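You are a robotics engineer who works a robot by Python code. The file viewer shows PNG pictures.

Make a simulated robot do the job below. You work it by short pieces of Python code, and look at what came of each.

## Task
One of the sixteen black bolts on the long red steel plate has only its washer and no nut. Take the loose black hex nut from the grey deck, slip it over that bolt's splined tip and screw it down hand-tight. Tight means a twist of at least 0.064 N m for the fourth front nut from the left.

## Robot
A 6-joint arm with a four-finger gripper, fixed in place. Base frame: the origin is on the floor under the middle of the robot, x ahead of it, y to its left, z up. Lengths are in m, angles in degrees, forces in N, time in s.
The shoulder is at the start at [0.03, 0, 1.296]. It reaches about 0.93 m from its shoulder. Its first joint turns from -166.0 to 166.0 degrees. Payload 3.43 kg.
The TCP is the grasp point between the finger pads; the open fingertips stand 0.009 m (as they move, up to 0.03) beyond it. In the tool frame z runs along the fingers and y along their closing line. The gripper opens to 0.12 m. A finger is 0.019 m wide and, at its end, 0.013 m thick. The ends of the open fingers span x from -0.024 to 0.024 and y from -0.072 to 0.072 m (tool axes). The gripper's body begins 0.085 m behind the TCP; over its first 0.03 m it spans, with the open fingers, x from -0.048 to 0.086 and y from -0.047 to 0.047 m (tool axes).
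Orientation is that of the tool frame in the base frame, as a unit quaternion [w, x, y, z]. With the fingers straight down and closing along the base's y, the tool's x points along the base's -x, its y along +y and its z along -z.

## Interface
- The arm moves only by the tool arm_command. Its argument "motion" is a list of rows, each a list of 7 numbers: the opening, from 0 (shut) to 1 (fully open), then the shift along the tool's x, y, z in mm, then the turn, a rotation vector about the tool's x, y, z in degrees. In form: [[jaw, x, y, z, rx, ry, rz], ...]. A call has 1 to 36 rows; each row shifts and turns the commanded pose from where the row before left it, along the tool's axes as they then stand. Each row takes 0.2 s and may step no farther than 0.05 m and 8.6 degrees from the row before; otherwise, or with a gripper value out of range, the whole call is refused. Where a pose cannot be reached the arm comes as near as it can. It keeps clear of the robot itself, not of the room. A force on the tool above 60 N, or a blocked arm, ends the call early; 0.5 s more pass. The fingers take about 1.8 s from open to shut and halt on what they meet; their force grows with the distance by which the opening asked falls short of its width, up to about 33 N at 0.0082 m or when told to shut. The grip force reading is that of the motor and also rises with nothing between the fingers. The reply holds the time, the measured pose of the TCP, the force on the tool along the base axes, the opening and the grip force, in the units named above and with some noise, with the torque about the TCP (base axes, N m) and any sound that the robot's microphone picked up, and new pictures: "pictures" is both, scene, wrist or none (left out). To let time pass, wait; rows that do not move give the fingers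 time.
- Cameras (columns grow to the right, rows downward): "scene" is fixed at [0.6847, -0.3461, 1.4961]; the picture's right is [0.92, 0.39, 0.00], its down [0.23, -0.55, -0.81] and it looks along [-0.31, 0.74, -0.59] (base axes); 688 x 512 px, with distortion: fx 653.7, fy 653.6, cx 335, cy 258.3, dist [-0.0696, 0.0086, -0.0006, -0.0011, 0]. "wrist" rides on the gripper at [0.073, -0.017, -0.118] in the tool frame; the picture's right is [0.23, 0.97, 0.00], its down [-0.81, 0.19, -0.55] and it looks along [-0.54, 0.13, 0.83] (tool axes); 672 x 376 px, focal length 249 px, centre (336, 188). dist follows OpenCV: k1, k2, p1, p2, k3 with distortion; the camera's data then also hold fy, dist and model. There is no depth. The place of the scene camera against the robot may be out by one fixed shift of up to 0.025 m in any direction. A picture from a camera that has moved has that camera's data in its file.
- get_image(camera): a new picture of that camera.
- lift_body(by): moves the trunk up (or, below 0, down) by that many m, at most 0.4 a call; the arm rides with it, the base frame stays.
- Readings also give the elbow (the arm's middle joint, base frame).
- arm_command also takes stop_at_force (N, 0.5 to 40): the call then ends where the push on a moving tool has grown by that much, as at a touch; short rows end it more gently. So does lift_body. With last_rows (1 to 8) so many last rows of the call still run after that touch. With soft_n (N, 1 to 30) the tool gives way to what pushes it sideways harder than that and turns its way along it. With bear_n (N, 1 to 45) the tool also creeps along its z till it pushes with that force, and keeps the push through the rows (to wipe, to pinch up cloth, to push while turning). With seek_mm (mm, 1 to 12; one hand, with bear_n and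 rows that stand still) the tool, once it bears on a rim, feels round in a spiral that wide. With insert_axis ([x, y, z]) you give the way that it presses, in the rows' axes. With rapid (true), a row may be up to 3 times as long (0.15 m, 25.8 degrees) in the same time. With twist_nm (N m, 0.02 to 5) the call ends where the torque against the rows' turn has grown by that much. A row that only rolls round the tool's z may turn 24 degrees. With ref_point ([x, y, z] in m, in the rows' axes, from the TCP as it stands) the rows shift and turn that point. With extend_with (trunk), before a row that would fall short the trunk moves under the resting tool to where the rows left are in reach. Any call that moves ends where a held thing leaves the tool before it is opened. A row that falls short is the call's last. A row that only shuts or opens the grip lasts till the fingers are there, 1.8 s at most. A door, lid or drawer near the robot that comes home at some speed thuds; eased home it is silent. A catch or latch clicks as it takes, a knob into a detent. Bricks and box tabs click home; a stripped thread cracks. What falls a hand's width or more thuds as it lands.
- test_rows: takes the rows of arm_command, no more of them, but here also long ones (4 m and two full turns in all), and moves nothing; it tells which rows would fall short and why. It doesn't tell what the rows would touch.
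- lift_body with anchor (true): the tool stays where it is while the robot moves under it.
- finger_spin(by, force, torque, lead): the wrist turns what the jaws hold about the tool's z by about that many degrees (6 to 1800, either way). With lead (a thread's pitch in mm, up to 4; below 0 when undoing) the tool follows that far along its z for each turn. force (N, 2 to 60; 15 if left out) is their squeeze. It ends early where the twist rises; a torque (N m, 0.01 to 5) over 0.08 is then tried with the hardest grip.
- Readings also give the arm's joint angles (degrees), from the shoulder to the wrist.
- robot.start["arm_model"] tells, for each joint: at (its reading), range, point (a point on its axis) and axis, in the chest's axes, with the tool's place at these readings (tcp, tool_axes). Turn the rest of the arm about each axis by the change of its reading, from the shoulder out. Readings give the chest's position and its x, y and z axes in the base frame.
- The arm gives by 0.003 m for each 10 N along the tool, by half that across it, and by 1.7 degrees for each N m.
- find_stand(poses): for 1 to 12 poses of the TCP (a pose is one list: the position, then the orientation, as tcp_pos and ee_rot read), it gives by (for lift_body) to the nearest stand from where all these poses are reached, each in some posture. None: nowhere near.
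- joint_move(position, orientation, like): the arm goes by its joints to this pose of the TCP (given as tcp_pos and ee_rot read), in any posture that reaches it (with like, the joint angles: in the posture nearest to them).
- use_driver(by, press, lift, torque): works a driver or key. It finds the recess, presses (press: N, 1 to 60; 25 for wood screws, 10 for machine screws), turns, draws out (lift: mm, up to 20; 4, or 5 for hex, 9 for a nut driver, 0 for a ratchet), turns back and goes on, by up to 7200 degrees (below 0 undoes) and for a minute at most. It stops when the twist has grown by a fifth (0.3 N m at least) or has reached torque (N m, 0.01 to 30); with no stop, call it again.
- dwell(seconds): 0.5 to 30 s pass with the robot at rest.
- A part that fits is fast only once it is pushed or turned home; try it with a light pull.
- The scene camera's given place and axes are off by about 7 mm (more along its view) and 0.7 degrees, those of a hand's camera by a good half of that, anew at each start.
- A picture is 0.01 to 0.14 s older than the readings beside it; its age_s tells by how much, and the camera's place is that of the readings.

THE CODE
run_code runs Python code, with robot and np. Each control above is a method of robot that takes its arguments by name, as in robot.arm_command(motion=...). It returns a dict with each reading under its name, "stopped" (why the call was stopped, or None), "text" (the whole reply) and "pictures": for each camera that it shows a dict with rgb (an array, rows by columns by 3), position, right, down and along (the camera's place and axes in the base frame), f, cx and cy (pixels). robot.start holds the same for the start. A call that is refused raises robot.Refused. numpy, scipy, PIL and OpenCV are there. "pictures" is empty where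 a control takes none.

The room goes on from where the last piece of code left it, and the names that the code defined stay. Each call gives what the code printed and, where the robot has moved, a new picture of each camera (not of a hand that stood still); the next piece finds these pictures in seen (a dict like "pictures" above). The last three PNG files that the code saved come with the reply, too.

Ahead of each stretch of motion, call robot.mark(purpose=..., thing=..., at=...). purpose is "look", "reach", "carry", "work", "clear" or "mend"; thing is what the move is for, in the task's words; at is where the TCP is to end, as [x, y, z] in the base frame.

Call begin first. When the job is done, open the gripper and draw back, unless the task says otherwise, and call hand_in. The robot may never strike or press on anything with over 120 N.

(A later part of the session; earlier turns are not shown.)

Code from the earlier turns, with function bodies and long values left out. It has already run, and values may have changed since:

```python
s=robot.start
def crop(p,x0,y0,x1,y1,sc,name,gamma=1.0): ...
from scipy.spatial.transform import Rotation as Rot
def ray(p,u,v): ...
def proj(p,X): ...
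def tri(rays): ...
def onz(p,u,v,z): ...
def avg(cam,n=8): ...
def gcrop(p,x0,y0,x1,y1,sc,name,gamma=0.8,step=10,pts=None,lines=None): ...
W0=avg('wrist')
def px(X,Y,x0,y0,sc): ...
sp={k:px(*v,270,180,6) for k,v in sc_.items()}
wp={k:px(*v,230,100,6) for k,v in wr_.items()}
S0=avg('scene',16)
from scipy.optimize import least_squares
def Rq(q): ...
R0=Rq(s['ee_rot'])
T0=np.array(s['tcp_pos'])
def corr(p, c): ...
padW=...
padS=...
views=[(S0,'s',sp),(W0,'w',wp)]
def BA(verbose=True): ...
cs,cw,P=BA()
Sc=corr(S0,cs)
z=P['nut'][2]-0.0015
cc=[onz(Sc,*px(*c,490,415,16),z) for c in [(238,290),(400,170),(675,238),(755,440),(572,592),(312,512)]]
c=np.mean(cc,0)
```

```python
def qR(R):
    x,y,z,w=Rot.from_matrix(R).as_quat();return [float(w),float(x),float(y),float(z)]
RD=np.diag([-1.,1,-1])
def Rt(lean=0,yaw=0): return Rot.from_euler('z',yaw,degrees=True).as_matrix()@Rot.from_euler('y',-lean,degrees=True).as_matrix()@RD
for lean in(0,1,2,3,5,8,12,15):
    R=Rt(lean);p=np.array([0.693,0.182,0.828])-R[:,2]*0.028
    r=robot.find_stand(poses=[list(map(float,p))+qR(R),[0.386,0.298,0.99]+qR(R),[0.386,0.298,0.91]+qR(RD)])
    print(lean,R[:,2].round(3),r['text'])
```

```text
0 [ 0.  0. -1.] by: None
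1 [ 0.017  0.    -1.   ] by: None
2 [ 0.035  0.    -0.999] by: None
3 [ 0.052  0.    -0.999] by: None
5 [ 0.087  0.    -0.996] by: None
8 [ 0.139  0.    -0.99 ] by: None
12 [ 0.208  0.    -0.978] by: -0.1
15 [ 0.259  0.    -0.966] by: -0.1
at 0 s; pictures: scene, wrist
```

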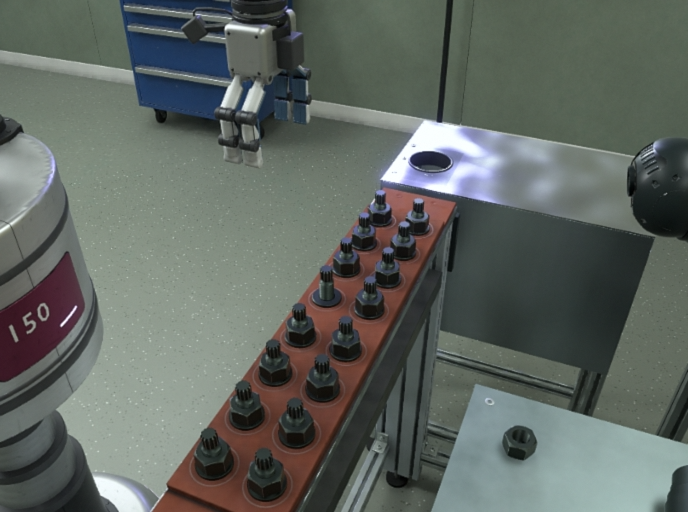

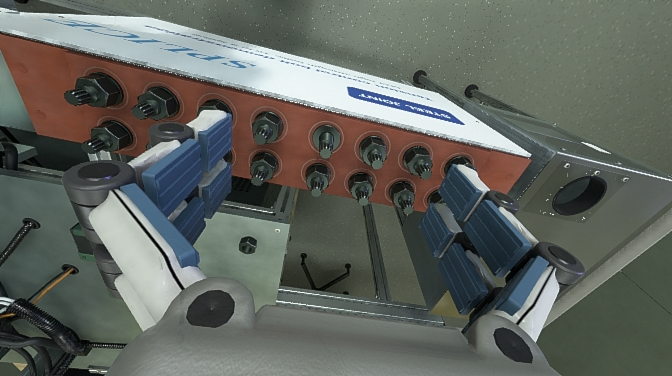

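```python
for lean in(0,1,2,3,4,5,6,8,9,10,11,12,15):
    R=Rt(lean);p=np.array([0.693,0.182,0.828])-R[:,2]*0.028
    r=robot.find_stand(poses=[list(map(float,p))+qR(R)])
    d=R0.T@(p-T0)*1000;rv=np.degrees(Rot.from_matrix(R0.T@R).as_rotvec())
    t=robot.test_rows(motion=[[0.5,*map(float,d),*map(float,rv)]])
    print(lean,p.round(3),r['text'],'|',t['text'].replace('\n',' ; '))
for z in(0.91,0.95,0.99):
    print(z,robot.find_stand(poses=[[0.386,0.298,z]+qR(RD)])['text'])
```

```text
0 [0.693 0.182 0.856] by: None | would fall short: row 1 (row 1: the arm is stretched; short by 0.035 m and 0.0 degrees; no clear posture reaches the last pose from here; it does with the tool turned by [21.0, -21.0, 0.0] degrees about the base axes; with extend_with the robot looks for a place from which the rows are in reach)
1 [0.693 0.182 0.856] by: None | would fall short: row 1 (row 1: the arm is stretched; short by 0.029 m and 0.0 degrees; the last pose is in reach with the trunk moved by -0.15 m; with extend_with the robot looks for a place from which the rows are in reach)
2 [0.692 0.182 0.856] by: None | would fall short: row 1 (row 1: the arm is stretched; short by 0.024 m and 0.0 degrees; the last pose is in reach with the trunk moved by -0.1 m; with extend_with the robot looks for a place from which the rows are in reach)
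3 [0.692 0.182 0.856] by: None | would fall short: row 1 (row 1: the arm is stretched; short by 0.02 m and 0.0 degrees; the last pose is in reach with the trunk moved by -0.1 m; with extend_with the robot looks for a place from which the rows are in reach)
4 [0.691 0.182 0.856] by: None | would fall short: row 1 (row 1: the arm is stretched; short by 0.013 m and 0.0 degrees; the last pose is in reach with the trunk moved by -0.05 m; with extend_with the robot looks for a place from which the rows are in reach)
5 [0.691 0.182 0.856] by: None | would fall short: row 1 (row 1: the arm is stretched; short by 0.009 m and 0.0 degrees; the last pose is in reach with the trunk moved by -0.05 m; with extend_with the robot looks for a place from which the rows are in reach)
6 [0.69  0.182 0.856] by: None | would fall short: row 1 (row 1: the arm is stretched; short by 0.004 m and 0.0 degrees; the last pose is in reach with the trunk moved by -0.05 m; with extend_with the robot looks for a place from which the rows are in reach)
8 [0.689 0.182 0.856] by: None | every row is in reach
9 [0.689 0.182 0.856] by: -0.2 | every row is in reach
10 [0.688 0.182 0.856] by: -0.2 | every row is in reach
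11 [0.688 0.182 0.855] by: -0.2 | every row is in reach
12 [0.687 0.182 0.855] by: -0.2 | every row is in reach
15 [0.686 0.182 0.855] by: -0.2 | every row is in reach
0.91 by: 0.0
0.95 by: 0.0
0.99 by: 0.0
at 0 s; pictures: scene, wrist
```

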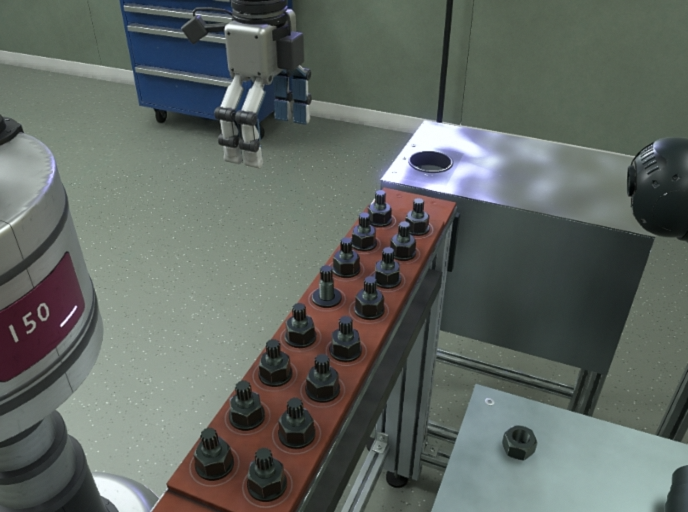

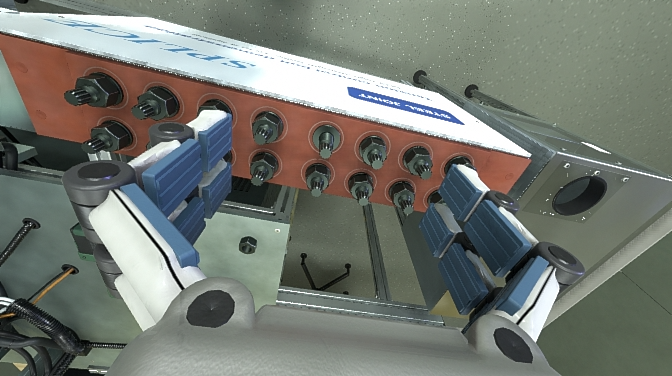

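```python
robot.mark(purpose='reach',thing='loose black hex nut',at=[0.312,0.296,0.983])
r=robot.lift_body(by=-0.14);print(r['text']);last=r
W1=avg('wrist');S1=avg('scene');r1=r
Wc=corr(W1,cw)
pr={k:proj(Wc,v)[0] for k,v in P.items()};print({k:v.round(1) for k,v in pr.items()})
gcrop(W1,230,130,440,300,6,'a.png',pts=list(pr.values()))
gcrop(S1,200,120,340,280,6,'b.png')
```

```text
time_s: 2.3
tcp_pos: [0.3128, 0.2946, 0.9834]
ee_rot: [0.0, 0.0, 1.0, -0.001]
wrist_force: [0.3, -0.1, -0.3]
ft_torque: [-0.01, 0.01, 0.03]
opening: 0.1197
gripper_force: 0.1
joint angles: [-46.2, 23.9, 0.0, 117.8, 0.0, 38.3, 46.2]
elbow: [0.1538, 0.1267, 1.4656]
trunk travel left (down, up): [-0.068, 0.372]
chest position: [0.0007, 0.0011, 1.1561]
chest axes: [[1.0, 0.0, -0.0001], [0.0, 1.0, -0.0001], [0.0001, 0.0001, 1.0]]
{'B1': array([-47.7, 212.2]), 'B4': array([218.8, 253.1]), 'B5': array([307.3, 266.7]), 'B6': array([375.9, 276.9]), 'B7': array([439. , 286.5]), 'F1': array([-103.,  143.]), 'F2': array([ 16.5, 163.9]), 'F4': array([217.4, 200.6]), 'F5': array([319.9, 218.6]), 'F6': array([398.2, 232.8]), 'F7': array([469.7, 245.5]), 'nut': array([222.6, 307. ]), 'rivet': array([261.5, 284.5]), 'wash': array([322.2, 187.7])}
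at 2 s; pictures: scene, wrist, a.png, b.png
```

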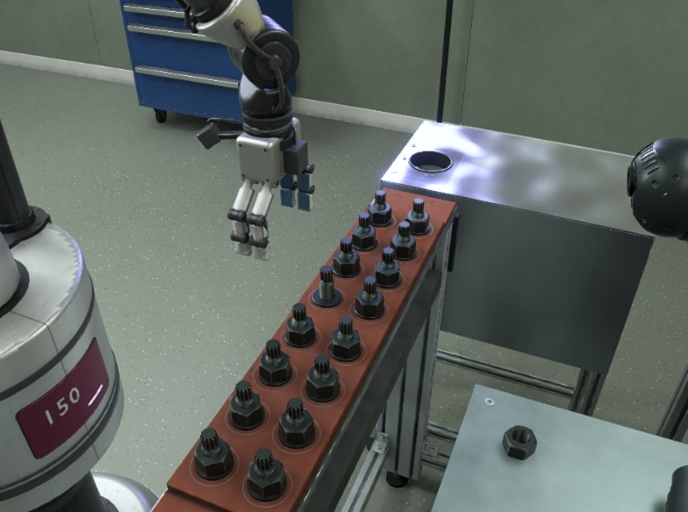

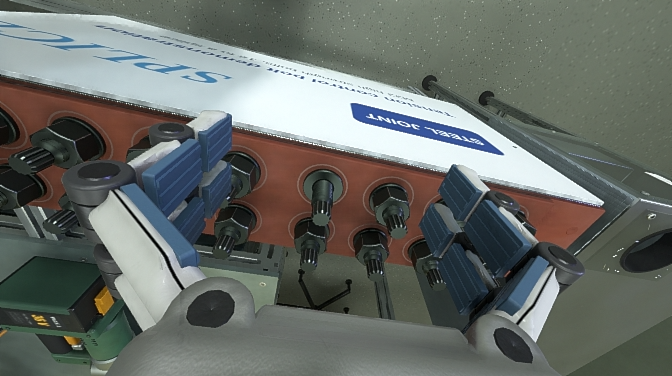

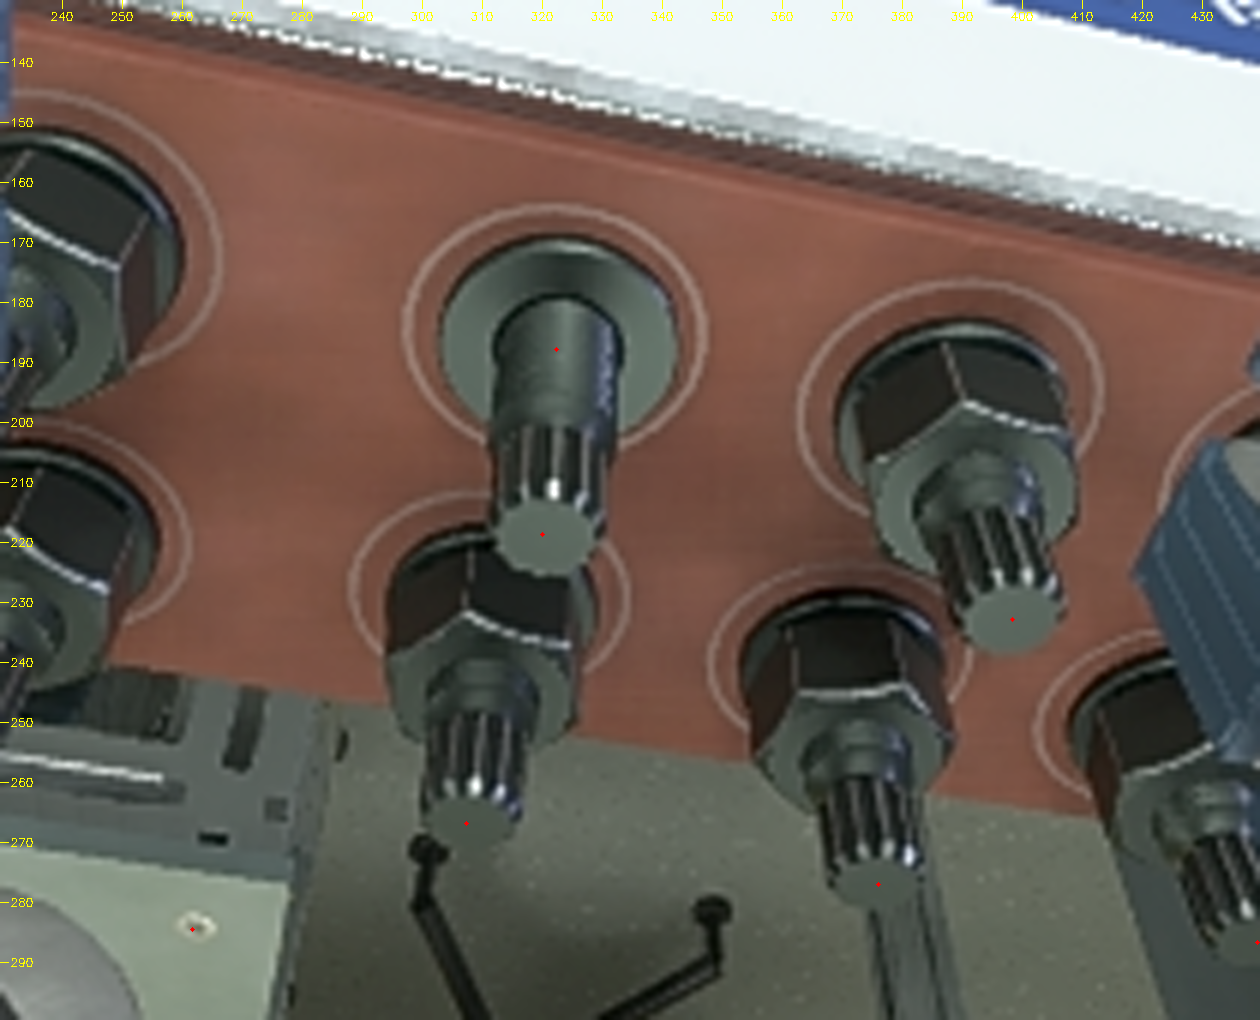

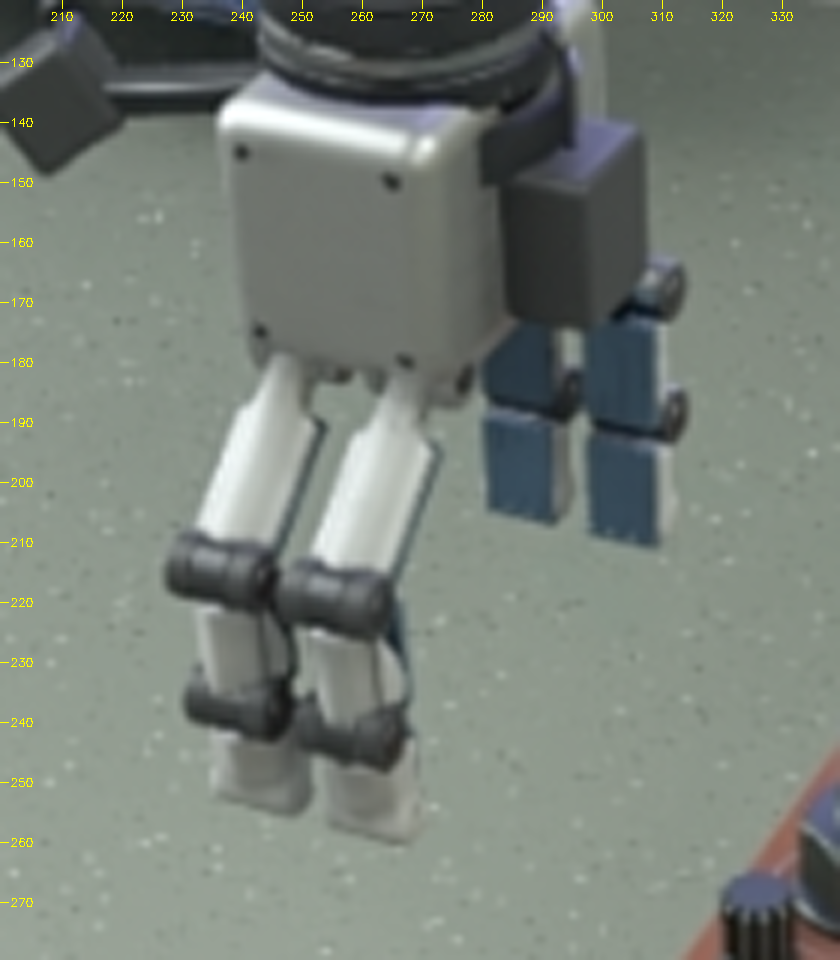

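```python
from scipy.interpolate import PchipInterpolator, CubicSpline
from scipy.spatial.transform import Slerp
w1={k:px(*v,230,130,6) for k,v in {'F5':(546,538),'F6':(1012,620),'B5':(470,824),'B6':(877,884),'wash':(559,347),'rivet':(196,927)}.items()}
views.append((W1,'w',w1))
def path_rows(p0,Ra,pts,Rb,jaw,n,j0=None,ease=True):
    Q=np.array([p0]+list(pts),float)
    d=np.r_[0,np.cumsum(np.linalg.norm(np.diff(Q,axis=0),axis=1)+1e-9)];d/=d[-1]
    sp_=PchipInterpolator(d,Q);sl=Slerp([0,1],Rot.from_matrix([Ra,Rb]))
    rows=[];pp=Q[0];Rp=Ra
    for i in range(1,n+1):
        t=i/n;u=min(1,0.35*t+0.65*(3*t*t-2*t**3)) if ease else t
        p=sp_(u);R=sl(u).as_matrix()
        j=jaw if j0 is None else j0+(jaw-j0)*min(1,t*1.2)
        rows.append([float(j),*map(float,Rp.T@(p-pp)*1000),*map(float,np.degrees(Rot.from_matrix(Rp.T@R).as_rotvec()))]);pp=p;Rp=R
    return rows
def pose(r): return np.array(r['tcp_pos']),Rq(r['ee_rot'])
p,R=pose(last)
tgt=[0.660,0.183,0.905]
rows=path_rows(p,R,[[0.50,0.228,0.985],tgt],Rt(3),0.5,15,j0=1)
t=robot.test_rows(motion=rows);print(t['text'])
if 'every row' in t['text']:
    robot.mark(purpose='reach',thing='loose black hex nut',at=tgt)
    last=r2=robot.arm_command(motion=rows);print(last['text'])
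    W2=avg('wrist');S2=avg('scene')
    pr={k:proj(corr(W2,cw),v)[0] for k,v in P.items()};print({k:v.round(1) for k,v in pr.items()})
    gcrop(W2,230,90,470,250,5,'a.png',pts=list(pr.values()))
    gcrop(S2,440,300,600,480,6,'b.png')
```

```text
every row is in reach
time_s: 5.8
tcp_pos: [0.6587, 0.1829, 0.9045]
ee_rot: [0.022, -0.002, 1.0, 0.001]
wrist_force: [-0.2, -0.2, 0.1]
ft_torque: [0.02, 0.01, 0.01]
opening: 0.0596
gripper_force: 0.2
joint angles: [-16.5, 65.7, 0.0, 51.5, -0.6, 60.3, 16.6]
elbow: [0.3545, 0.0947, 1.2693]
joints allow a turn about the tool's z of: [150.0, -190.0]
trunk travel left (down, up): [-0.068, 0.372]
chest position: [0.0004, 0.001, 1.156]
chest axes: [[1.0, 0.0, 0.0002], [0.0, 1.0, 0.0], [-0.0002, 0.0, 1.0]]
{'B1': array([1502. , 1776.3]), 'B4': array([ 13566.9, -25234.2]), 'B5': array([ 3232.7, -2125.4]), 'B6': array([2742.2, -994.5]), 'B7': array([2536.2, -536.5]), 'F1': array([ 795.4, 1079. ]), 'F2': array([ 562.6, 1185.2]), 'F4': array([-304. , 1571.7]), 'F5': array([-1533.7,  2101.9]), 'F6': array([-4387.8,  3349.9]), 'F7': array([-26921.5,  13155.8]), 'nut': array([324.9, 176.4]), 'rivet': array([410.8, 127.2]), 'wash': array([ 2937.3, -2904.2])}
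at 6 s; pictures: scene, wrist, a.png, b.png
```

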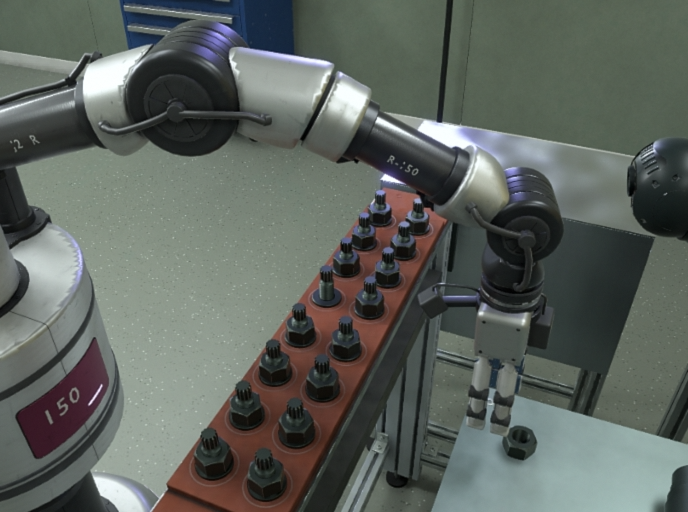

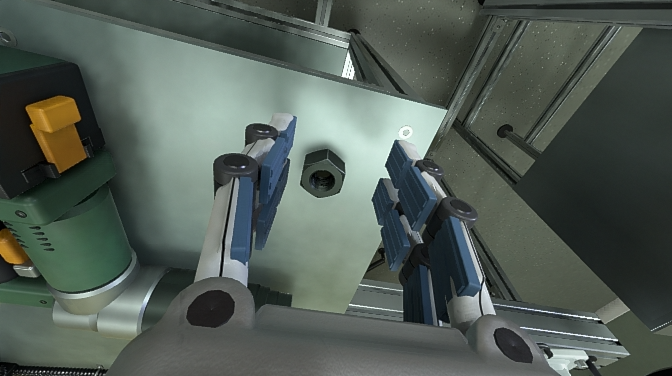

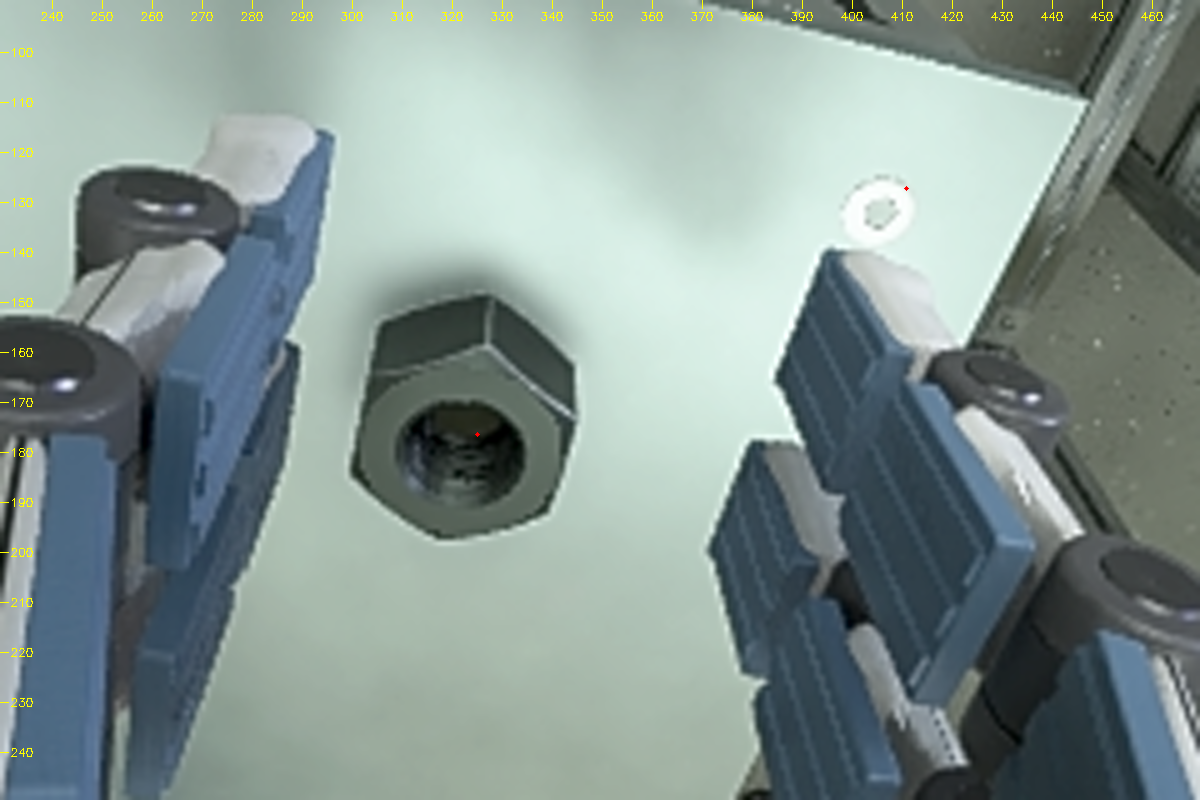

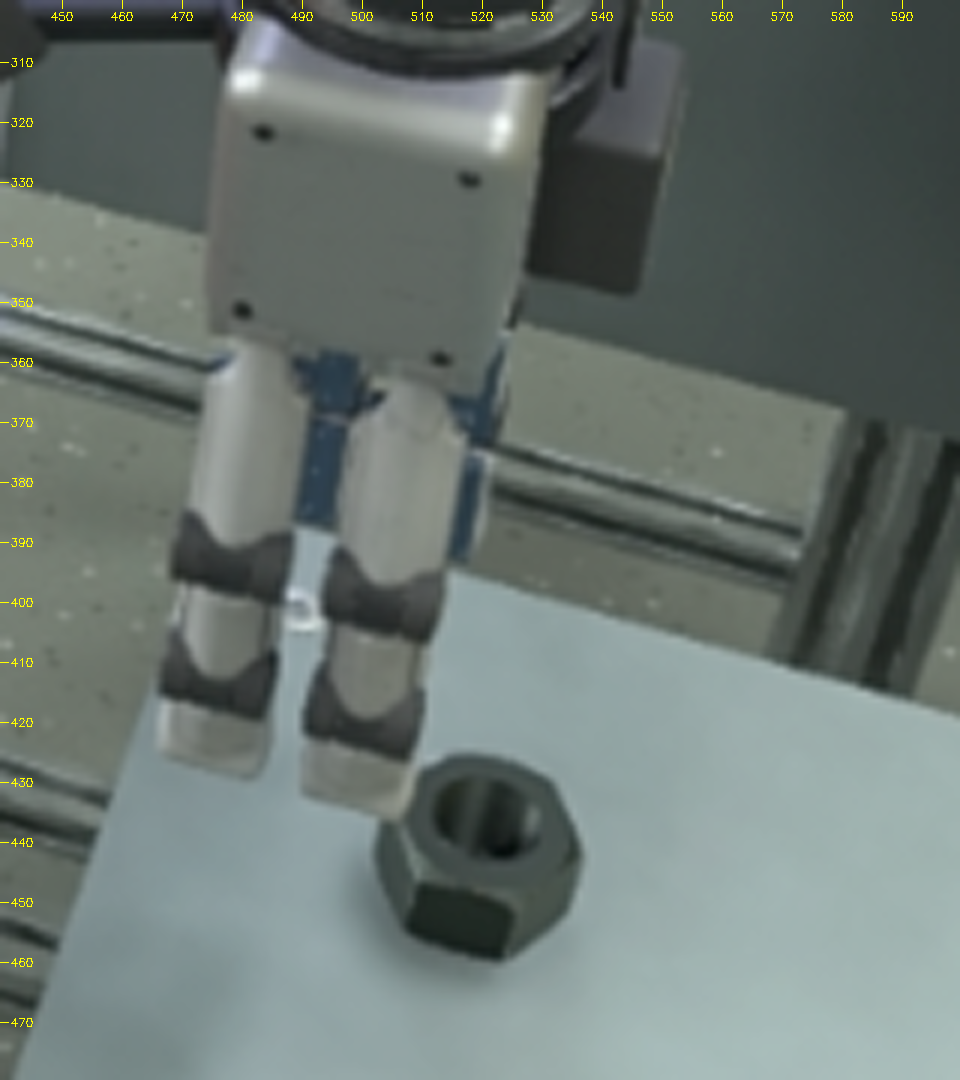

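```python
w2={'nut':px(461,453,230,90,5),'rivet':px(879,212,230,90,5)}
views.append((W2,'w',w2))
# tool-fixed points seen by scene camera
toolS=[(s,{k:px(*v,170,0,6) for k,v in {'a':(351,201),'b':(518,221),'c':(375,419),'d':(534,441)}.items()}),
(r1,{k:px(*v,200,120,6) for k,v in {'a':(241,151),'b':(391,181),'c':(260,331),'d':(405,361)}.items()}),
(r2,{k:px(*v,440,300,6) for k,v in {'a':(263,132),'b':(469,180),'c':(242,310),'d':(441,358)}.items()})]
padS1=[((1,'o',1,'t'),px(487,511,200,120,6)),((1,'i',1,'t'),px(556,524,200,120,6)),((-1,'i',1,'t'),px(590,535,200,120,6)),((-1,'o',1,'t'),px(661,549,200,120,6)),((1,'o',1,'b'),px(485,408,200,120,6)),((-1,'o',1,'b'),px(658,443,200,120,6))]
padW2=[((1,'o',-1,'t'),px(335,133,230,90,5)),((-1,'i',-1,'t'),px(301,346,230,90,5)),((1,'o',1,'t'),px(826,249,230,90,5)),((1,'i',1,'t'),px(776,379,230,90,5)),((-1,'i',1,'t'),px(752,440,230,90,5)),((-1,'o',1,'t'),px(708,549,230,90,5)),((-1,'o',1,'b'),px(745,674,230,90,5)),((1,'o',1,'b'),px(888,345,230,90,5))]
pads=[(s,W0,'w',0,padW),(s,S0,'s',0,padS),(r1,S0,'s',0,padS1),(r2,W2,'w',1,padW2)]
def BA(verbose=True):
    names=sorted({k for _,_,o in views for k in o if sum(k in oo for _,_,oo in views)>=2})
    X0=np.array([tri([ray(p,*o[k]) for p,_,o in views if k in o])[0] for k in names])
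    nv=len(views);g0=np.array([0.0235,0.005,0.027,0.06,0.009,0.03,0.026])
    def un(x): return x[:6],x[6:12],x[12:19],x[19:31].reshape(4,3),x[31:31+6*nv].reshape(-1,6),x[31+6*nv:].reshape(-1,3)
    def f(x):
        cs,cw,g,tp,dv,X=un(x);r=[]
        for i,(p,t,o) in enumerate(views):
            q=corr(p,cs if t=='s' else cw+dv[i])
            ks=[k for k in o if k in names]
            r.append(((proj(q,X[[names.index(k) for k in ks]])-np.array([o[k] for k in ks]))/0.3).ravel())
        for rd,p,t,j,ob in pads:
            T,R=pose(rd)
            Y=np.array([T+R@np.array([k[0]*(g[0] if k[1]=='o' else g[1]),k[2]*g[3+2*j],g[4+2*j]-(0 if k[3]=='t' else g[2])]) for k,_ in ob])
            r.append(((proj(corr(p,cs if t=='s' else cw),Y)-np.array([u for _,u in ob]))/0.9).ravel())
        Sc=corr(S0,cs)
        for rd,ob in toolS:
            T,R=pose(rd);r.append(((proj(Sc,T+tp@R.T)-np.array([ob[k] for k in 'abcd']))/0.6).ravel())
        r+= [cs[:3]/0.015,cs[3:]/np.radians(0.5),cw[:3]/0.003,cw[3:]/np.radians(0.3),(g-g0)/[0.001,0.002,0.01,0.001,0.001,0.001,0.01]]
        r.append((dv/np.array([0.0004]*3+[0.0015]*3)).ravel())
        zz=np.array([X[i,2] for i,k in enumerate(names) if k[0] in'FB' and len(k)==2]);r.append((zz-zz.mean())/0.0003)
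        r.append((X[names.index('F5'),:2]-X[names.index('wash'),:2])/0.0003)
        return np.concatenate(r)
    x0=np.concatenate([np.zeros(12),g0,np.ravel([[.02,-.04,-.15],[-.02,-.04,-.15],[.02,-.04,-.1],[-.02,-.04,-.1]]),np.zeros(6*nv),X0.ravel()])
    o=least_squares(f,x0,x_scale=0.001,loss='soft_l1')
    cs,cw,g,tp,dv,X=un(o.x);sd=un(np.sqrt(np.diag(np.linalg.inv(o.jac.T@o.jac))))
    if verbose:
        print('cost',o.cost,len(o.fun));print('cs',(cs[:3]*1e3).round(1),np.degrees(cs[3:]).round(2));print('cw',(cw[:3]*1e3).round(1),np.degrees(cw[3:]).round(2),(sd[1][:3]*1e3).round(1));print('g',(g*1e3).round(1));print((tp*1e3).round(1));print((dv*1e3).round(1))
        for k,x,e in zip(names,X,sd[5]):print(k,x.round(4),(e*1e3).round(1))
    return cs,cw,dict(zip(names,X)),dv
cs,cw,P,dv=BA()
for rd,W in((s,W0),(r1,W1),(r2,W2)):
    T,R=pose(rd);print(R.T@(W['position']-T),R.T@W['along'],R.T@W['right'])
Wc=corr(W2,cw+dv[3])
z=P['nut'][2]-0.0015
cc=[onz(Wc,*px(*c,230,90,5),z) for c in [(489,344),(577,417),(549,512),(443,541),(350,472),(368,374)]]
c=np.mean(cc,0);print(c)
for q in cc: print(np.linalg.norm(q-c),np.degrees(np.arctan2(*(q-c)[[1,0]])))
for h in(0.016,0.018,0.02,0.022): print(h,proj(Wc,cc[0]-[0,0,h]),px(492,295,230,90,5))
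print('bore',np.linalg.norm(onz(Wc,*px(396,450,230,90,5),z+.0015)-onz(Wc,*px(526,456,230,90,5),z+.0015)))
```

```text
cost 51.74524223620841 224
cs [ -3.6  14.1 -21.2] [-0.75 -0.36  0.28]
cw [-1.5  0.5  2.5] [0.17 0.43 0.  ] [0.5 0.7 1.1]
g [23.5  4.5 27.  61.1  8.8 30.7 27.1]
[[  17.8  -43.4 -140.9]
 [ -17.4  -43.7 -141. ]
 [  17.8  -42.9  -98.4]
 [ -17.5  -43.7  -99.2]]
[[ 0.  -0.  -0.  -0.   0.  -0. ]
 [-0.1 -0.1  0.1 -0.4  0.5  0.3]
 [-0.3 -1.   0.1  1.  -0.9 -0.1]
 [-0.  -0.  -0.   0.1  0.  -0. ]]
B1 [ 0.4536 -0.0156  0.9251] [0.9 0.8 1.4]
B4 [0.4542 0.2089 0.9254] [0.8 0.6 1.4]
B5 [0.4547 0.2981 0.9254] [0.5 0.6 1.4]
B6 [0.4544 0.3731 0.9253] [0.5 0.8 1.4]
B7 [0.4545 0.4479 0.9252] [0.6 1.  1.4]
F1 [ 0.3872 -0.0164  0.9259] [0.8 1.  1.4]
F2 [0.3871 0.0594 0.9252] [0.7 0.7 1.4]
F4 [0.3879 0.2088 0.9252] [0.6 0.6 1.4]
F5 [0.3877 0.2979 0.9253] [0.5 0.5 1.4]
F6 [0.3877 0.373  0.9252] [0.5 0.7 1.4]
F7 [0.3876 0.4475 0.9253] [0.6 1.  1.4]
nut [0.6999 0.1802 0.8415] [1.  0.6 1.7]
rivet [0.6503 0.2401 0.8199] [0.7 0.9 1.9]
wash [0.3872 0.2979 0.8738] [0.5 0.5 1.6]
[ 0.0738     -0.01883476 -0.11736257] [-0.5376      0.12826695  0.83334513] [ 2.31100000e-01  9.72900654e-01 -6.45800654e-04]
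[ 0.073      -0.01723457 -0.11726577] [-0.5379      0.12916634  0.83304333] [ 0.2301      0.97309745 -0.0022462 ]
[ 0.07304226 -0.01736936 -0.1159582 ] [-0.5374958   0.12853671  0.83339404] [ 0.22969997  0.97332224 -0.00204468]
[0.6994729  0.1804098  0.84001823]
0.020275866045795177 179.95508479697415
0.020109313742604645 120.68847204515063
0.020268761589580273 60.3509577873974
0.02084862745192904 2.0828419234724325
0.020306122958670503 -61.00315796627333
0.02060373963948813 -119.56498950709238
0.016 [[327.92757474 149.23075092]] (328.0, 148.6)
0.018 [[327.98902267 148.16278602]] (328.0, 148.6)
0.02 [[328.04954604 147.11088976]] (328.0, 148.6)
0.022 [[328.10916558 146.07470219]] (328.0, 148.6)
bore 0.021935460818824245
at 6 s; pictures: none, as the robot has not moved
```

```python
Rg=Rt(4,0.5)
tgt=np.array([0.6997,0.1803,0.8325])-Rg[:,2]*0.0225
p,R=pose(last)
rows=path_rows(p,R,[[0.690,0.1808,0.882],tgt],Rg,0.42,6,j0=0.5)
t=robot.test_rows(motion=rows);print(t['text'],tgt)
if 'every row' in t['text']:
    robot.mark(purpose='reach',thing='loose black hex nut',at=list(map(float,tgt)))
    last=r3=robot.arm_command(motion=rows);print(last['text'])
    W3=avg('wrist');S3=avg('scene')
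    T,R=pose(last);Wc=corr(W3,cw)
    gcrop(W3,250,80,430,230,6,'a.png',pts=list(proj(Wc,np.array(cc+[P['nut'],P['rivet']]))),lines=[proj(Wc,np.array([T+R[:,2]*0.0135,T+R[:,2]*0.035]))])
    gcrop(S3,470,360,590,490,7,'b.png')
    print(R.T@(P['nut']-T),R.T@(W3['position']-T))
```

```text
every row is in reach [0.69813054 0.1802863  0.85494519]
time_s: 7.4
tcp_pos: [0.6994, 0.1809, 0.8558]
ee_rot: [0.04, -0.002, 0.999, 0.0]
wrist_force: [0.0, -0.9, -0.2]
ft_torque: [-0.02, -0.01, 0.0]
opening: 0.0505
gripper_force: 0.0
joint angles: [-15.5, 80.5, 0.0, 29.3, -1.3, 65.8, 15.8]
elbow: [0.372, 0.0951, 1.1768]
joints allow a turn about the tool's z of: [150.0, -180.0]
trunk travel left (down, up): [-0.068, 0.372]
chest position: [0.0006, 0.0009, 1.156]
chest axes: [[1.0, 0.0, 0.0], [0.0, 1.0, 0.0001], [0.0, -0.0001, 1.0]]
[ 0.00062398 -0.00065175  0.0142777 ] [ 0.07350732 -0.01838767 -0.11634654]
at 7 s; pictures: scene, wrist, a.png, b.png
```

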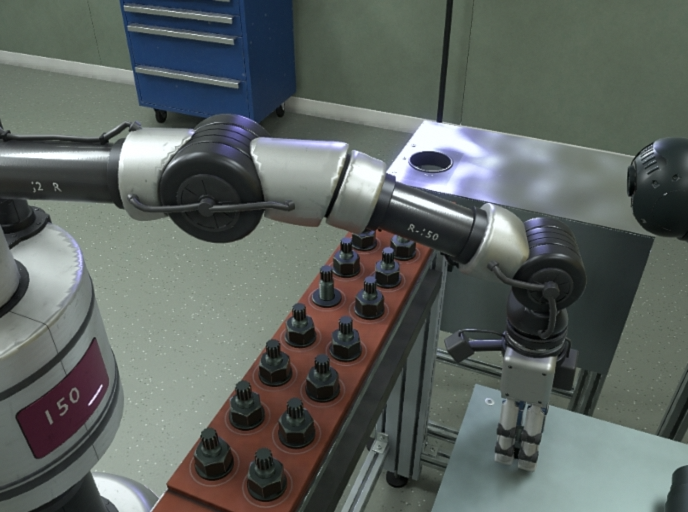

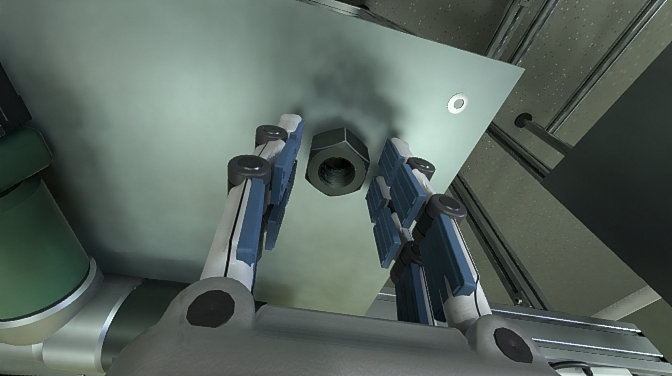

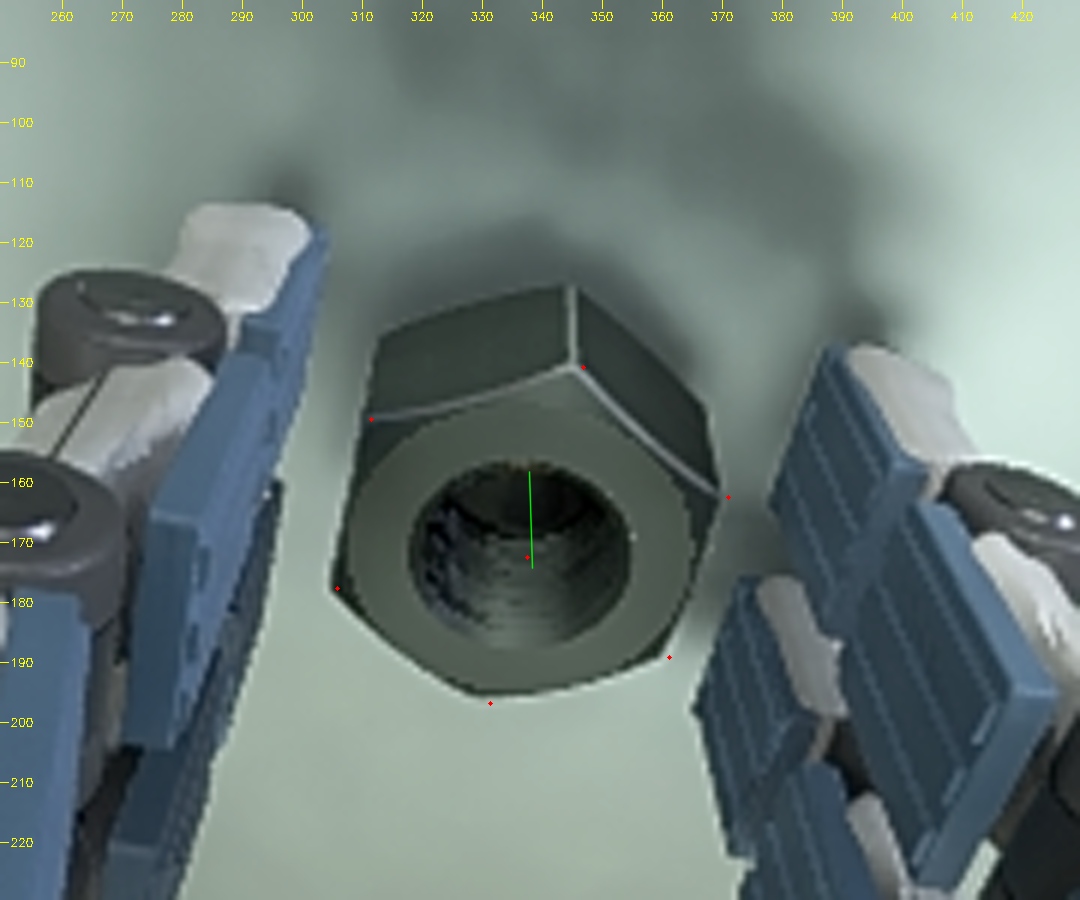

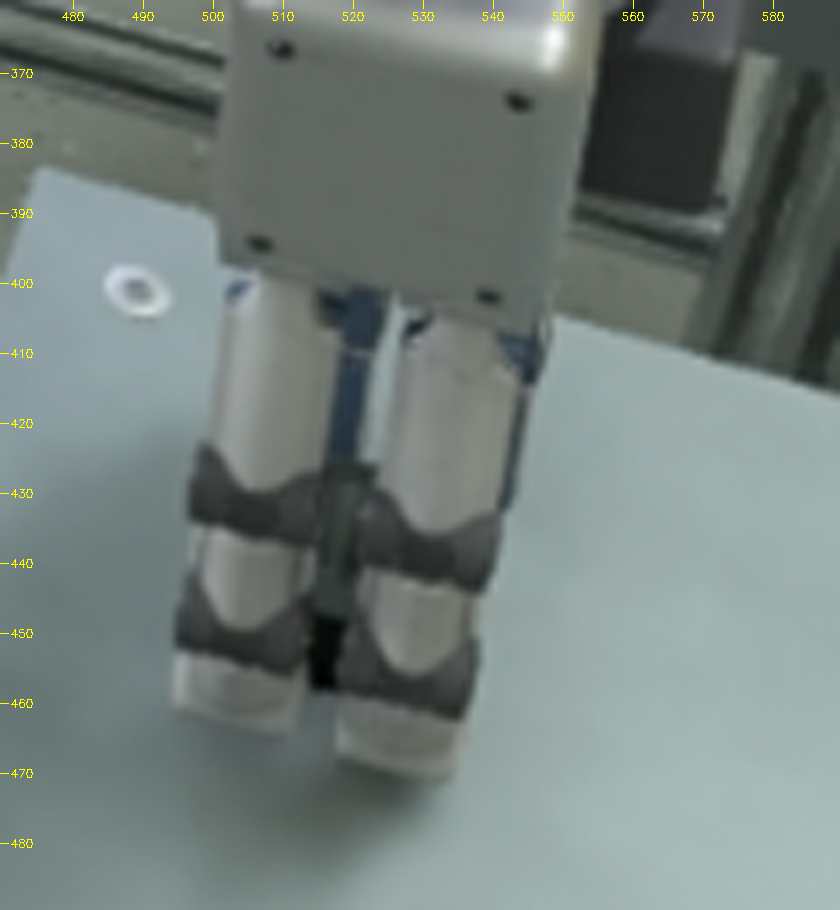

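```python
last=r4=robot.arm_command(motion=[[0.22,0,0,0,0,0,0]]);print(last['text'])
W4=avg('wrist')
T,R=pose(last);Wc=corr(W4,cw)
gcrop(W4,270,95,410,220,8,'a.png',lines=[proj(Wc,np.array([T+R[:,2]*0.0135,T+R[:,2]*0.035]))])
print(W3['position'],W4['position'],W3['along'],W4['along'],R.T@(W4['position']-T))
```

```text
time_s: 8.4
tcp_pos: [0.6996, 0.1808, 0.8557]
ee_rot: [0.04, -0.002, 0.999, 0.0]
wrist_force: [0.0, 0.4, 0.4]
mean force: [0.03, 0.11, -0.19]
ft_torque: [0.03, -0.06, -0.02]
opening: 0.0356
gripper_force: 29.6
joint angles: [-15.5, 80.5, 0.0, 29.4, -1.3, 65.8, 15.8]
elbow: [0.372, 0.0951, 1.1768]
joints allow a turn about the tool's z of: [150.0, -180.0]
trunk travel left (down, up): [-0.068, 0.372]
chest position: [0.0006, 0.001, 1.156]
chest axes: [[1.0, 0.0, 0.0], [0.0, 1.0, 0.0], [0.0, 0.0, 1.0]]
[0.6169 0.1622 0.9659] [0.6169 0.1621 0.9658] [ 0.5994  0.1292 -0.79  ] [ 0.5999  0.1292 -0.7896] [ 0.07370668 -0.01838687 -0.11636253]
at 8 s; pictures: scene, wrist, a.png
```

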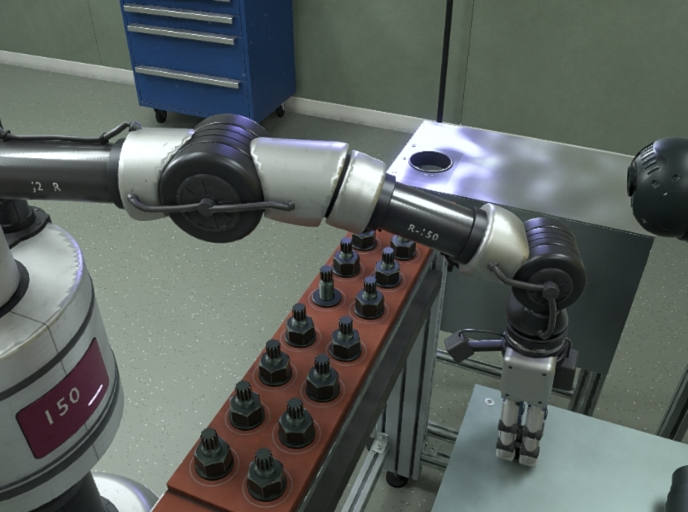

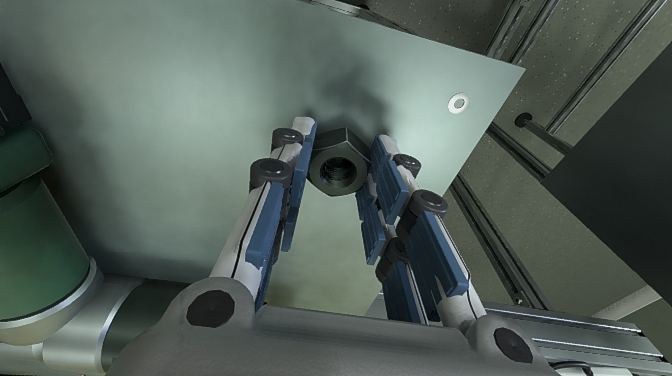

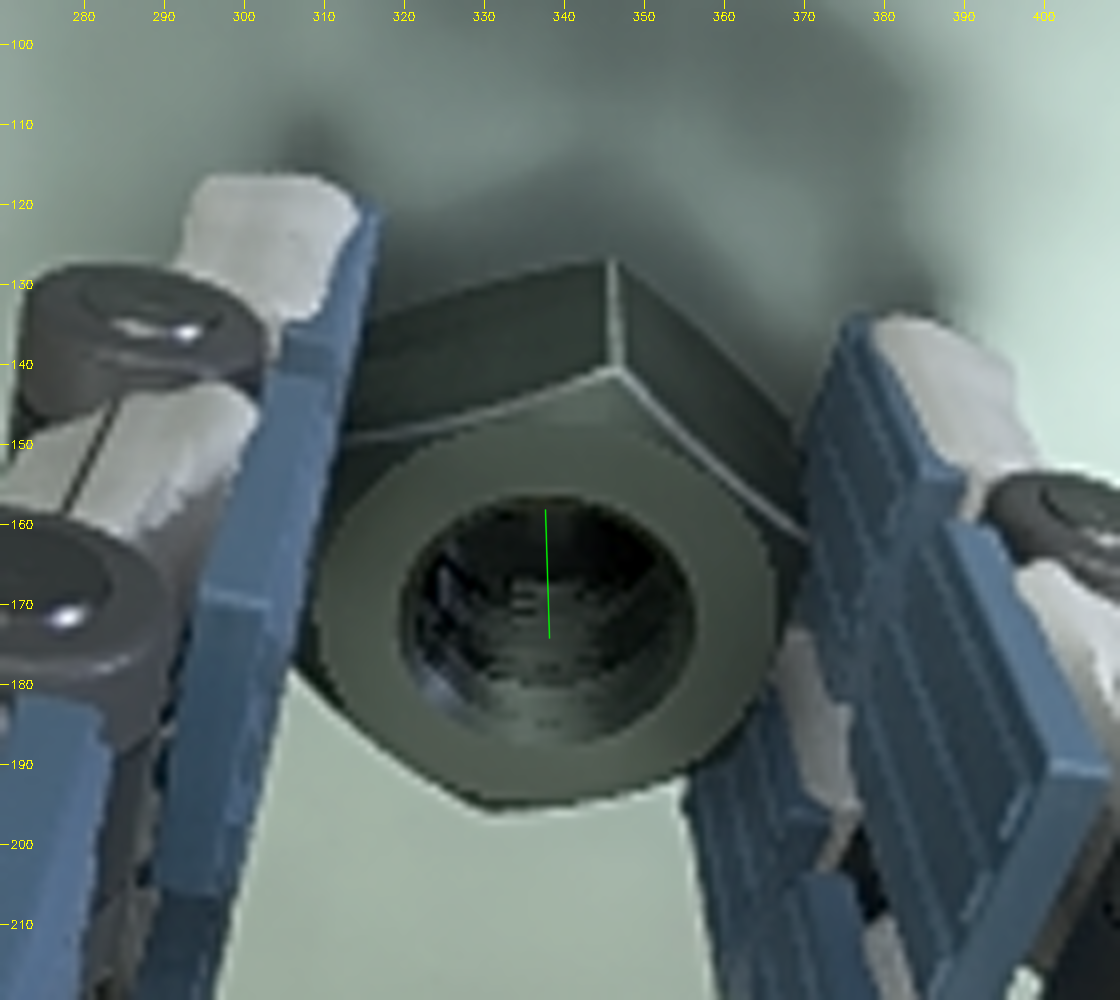

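```python
p,Rgr=pose(last)
tgt=[0.411,0.297,0.978]
rows=path_rows(p,Rgr,[[0.690,0.182,0.885],[0.53,0.258,0.99],tgt],Rgr,0.22,16)
t=robot.test_rows(motion=rows);print(t['text'],np.round(rows[0],1))
if 'every row' in t['text']:
    robot.mark(purpose='carry',thing='loose black hex nut',at=tgt)
    last=r5=robot.arm_command(motion=rows);print(last['text'])
    W5=avg('wrist');S5=avg('scene')
    T,R=pose(last);Wc=corr(W5,cw)
    gcrop(W5,270,70,410,210,8,'a.png',pts=list(proj(Wc,np.array([P['F5'],P['wash'],P['B5']]))))
    gcrop(S5,290,140,400,320,6,'b.png')
    gcrop(W5,150,50,530,260,3,'c.png',step=20,pts=list(proj(Wc,np.array(list(P.values())))))
    print(R.T@(W5['position']-T))
```

```text
every row is in reach [  0.2   1.9   0.2 -11.1   0.   -0.    0. ]
time_s: 12.1
tcp_pos: [0.4122, 0.2966, 0.9775]
ee_rot: [0.04, -0.002, 0.999, 0.0]
wrist_force: [0.2, 0.1, -1.4]
ft_torque: [0.02, 0.06, -0.02]
opening: 0.0356
gripper_force: 29.6
joint angles: [-39.3, 31.7, 0.0, 105.1, -4.4, 39.8, 42.3]
elbow: [0.1974, 0.1386, 1.4377]
joints allow a turn about the tool's z of: [130.0, -210.0]
trunk travel left (down, up): [-0.068, 0.372]
chest position: [0.0008, 0.001, 1.156]
chest axes: [[1.0, 0.0, -0.0002], [0.0, 1.0, 0.0], [0.0002, 0.0, 1.0]]
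[ 0.07424719 -0.01798459 -0.1171082 ]
at 12 s; pictures: scene, wrist, a.png, b.png, c.png
```

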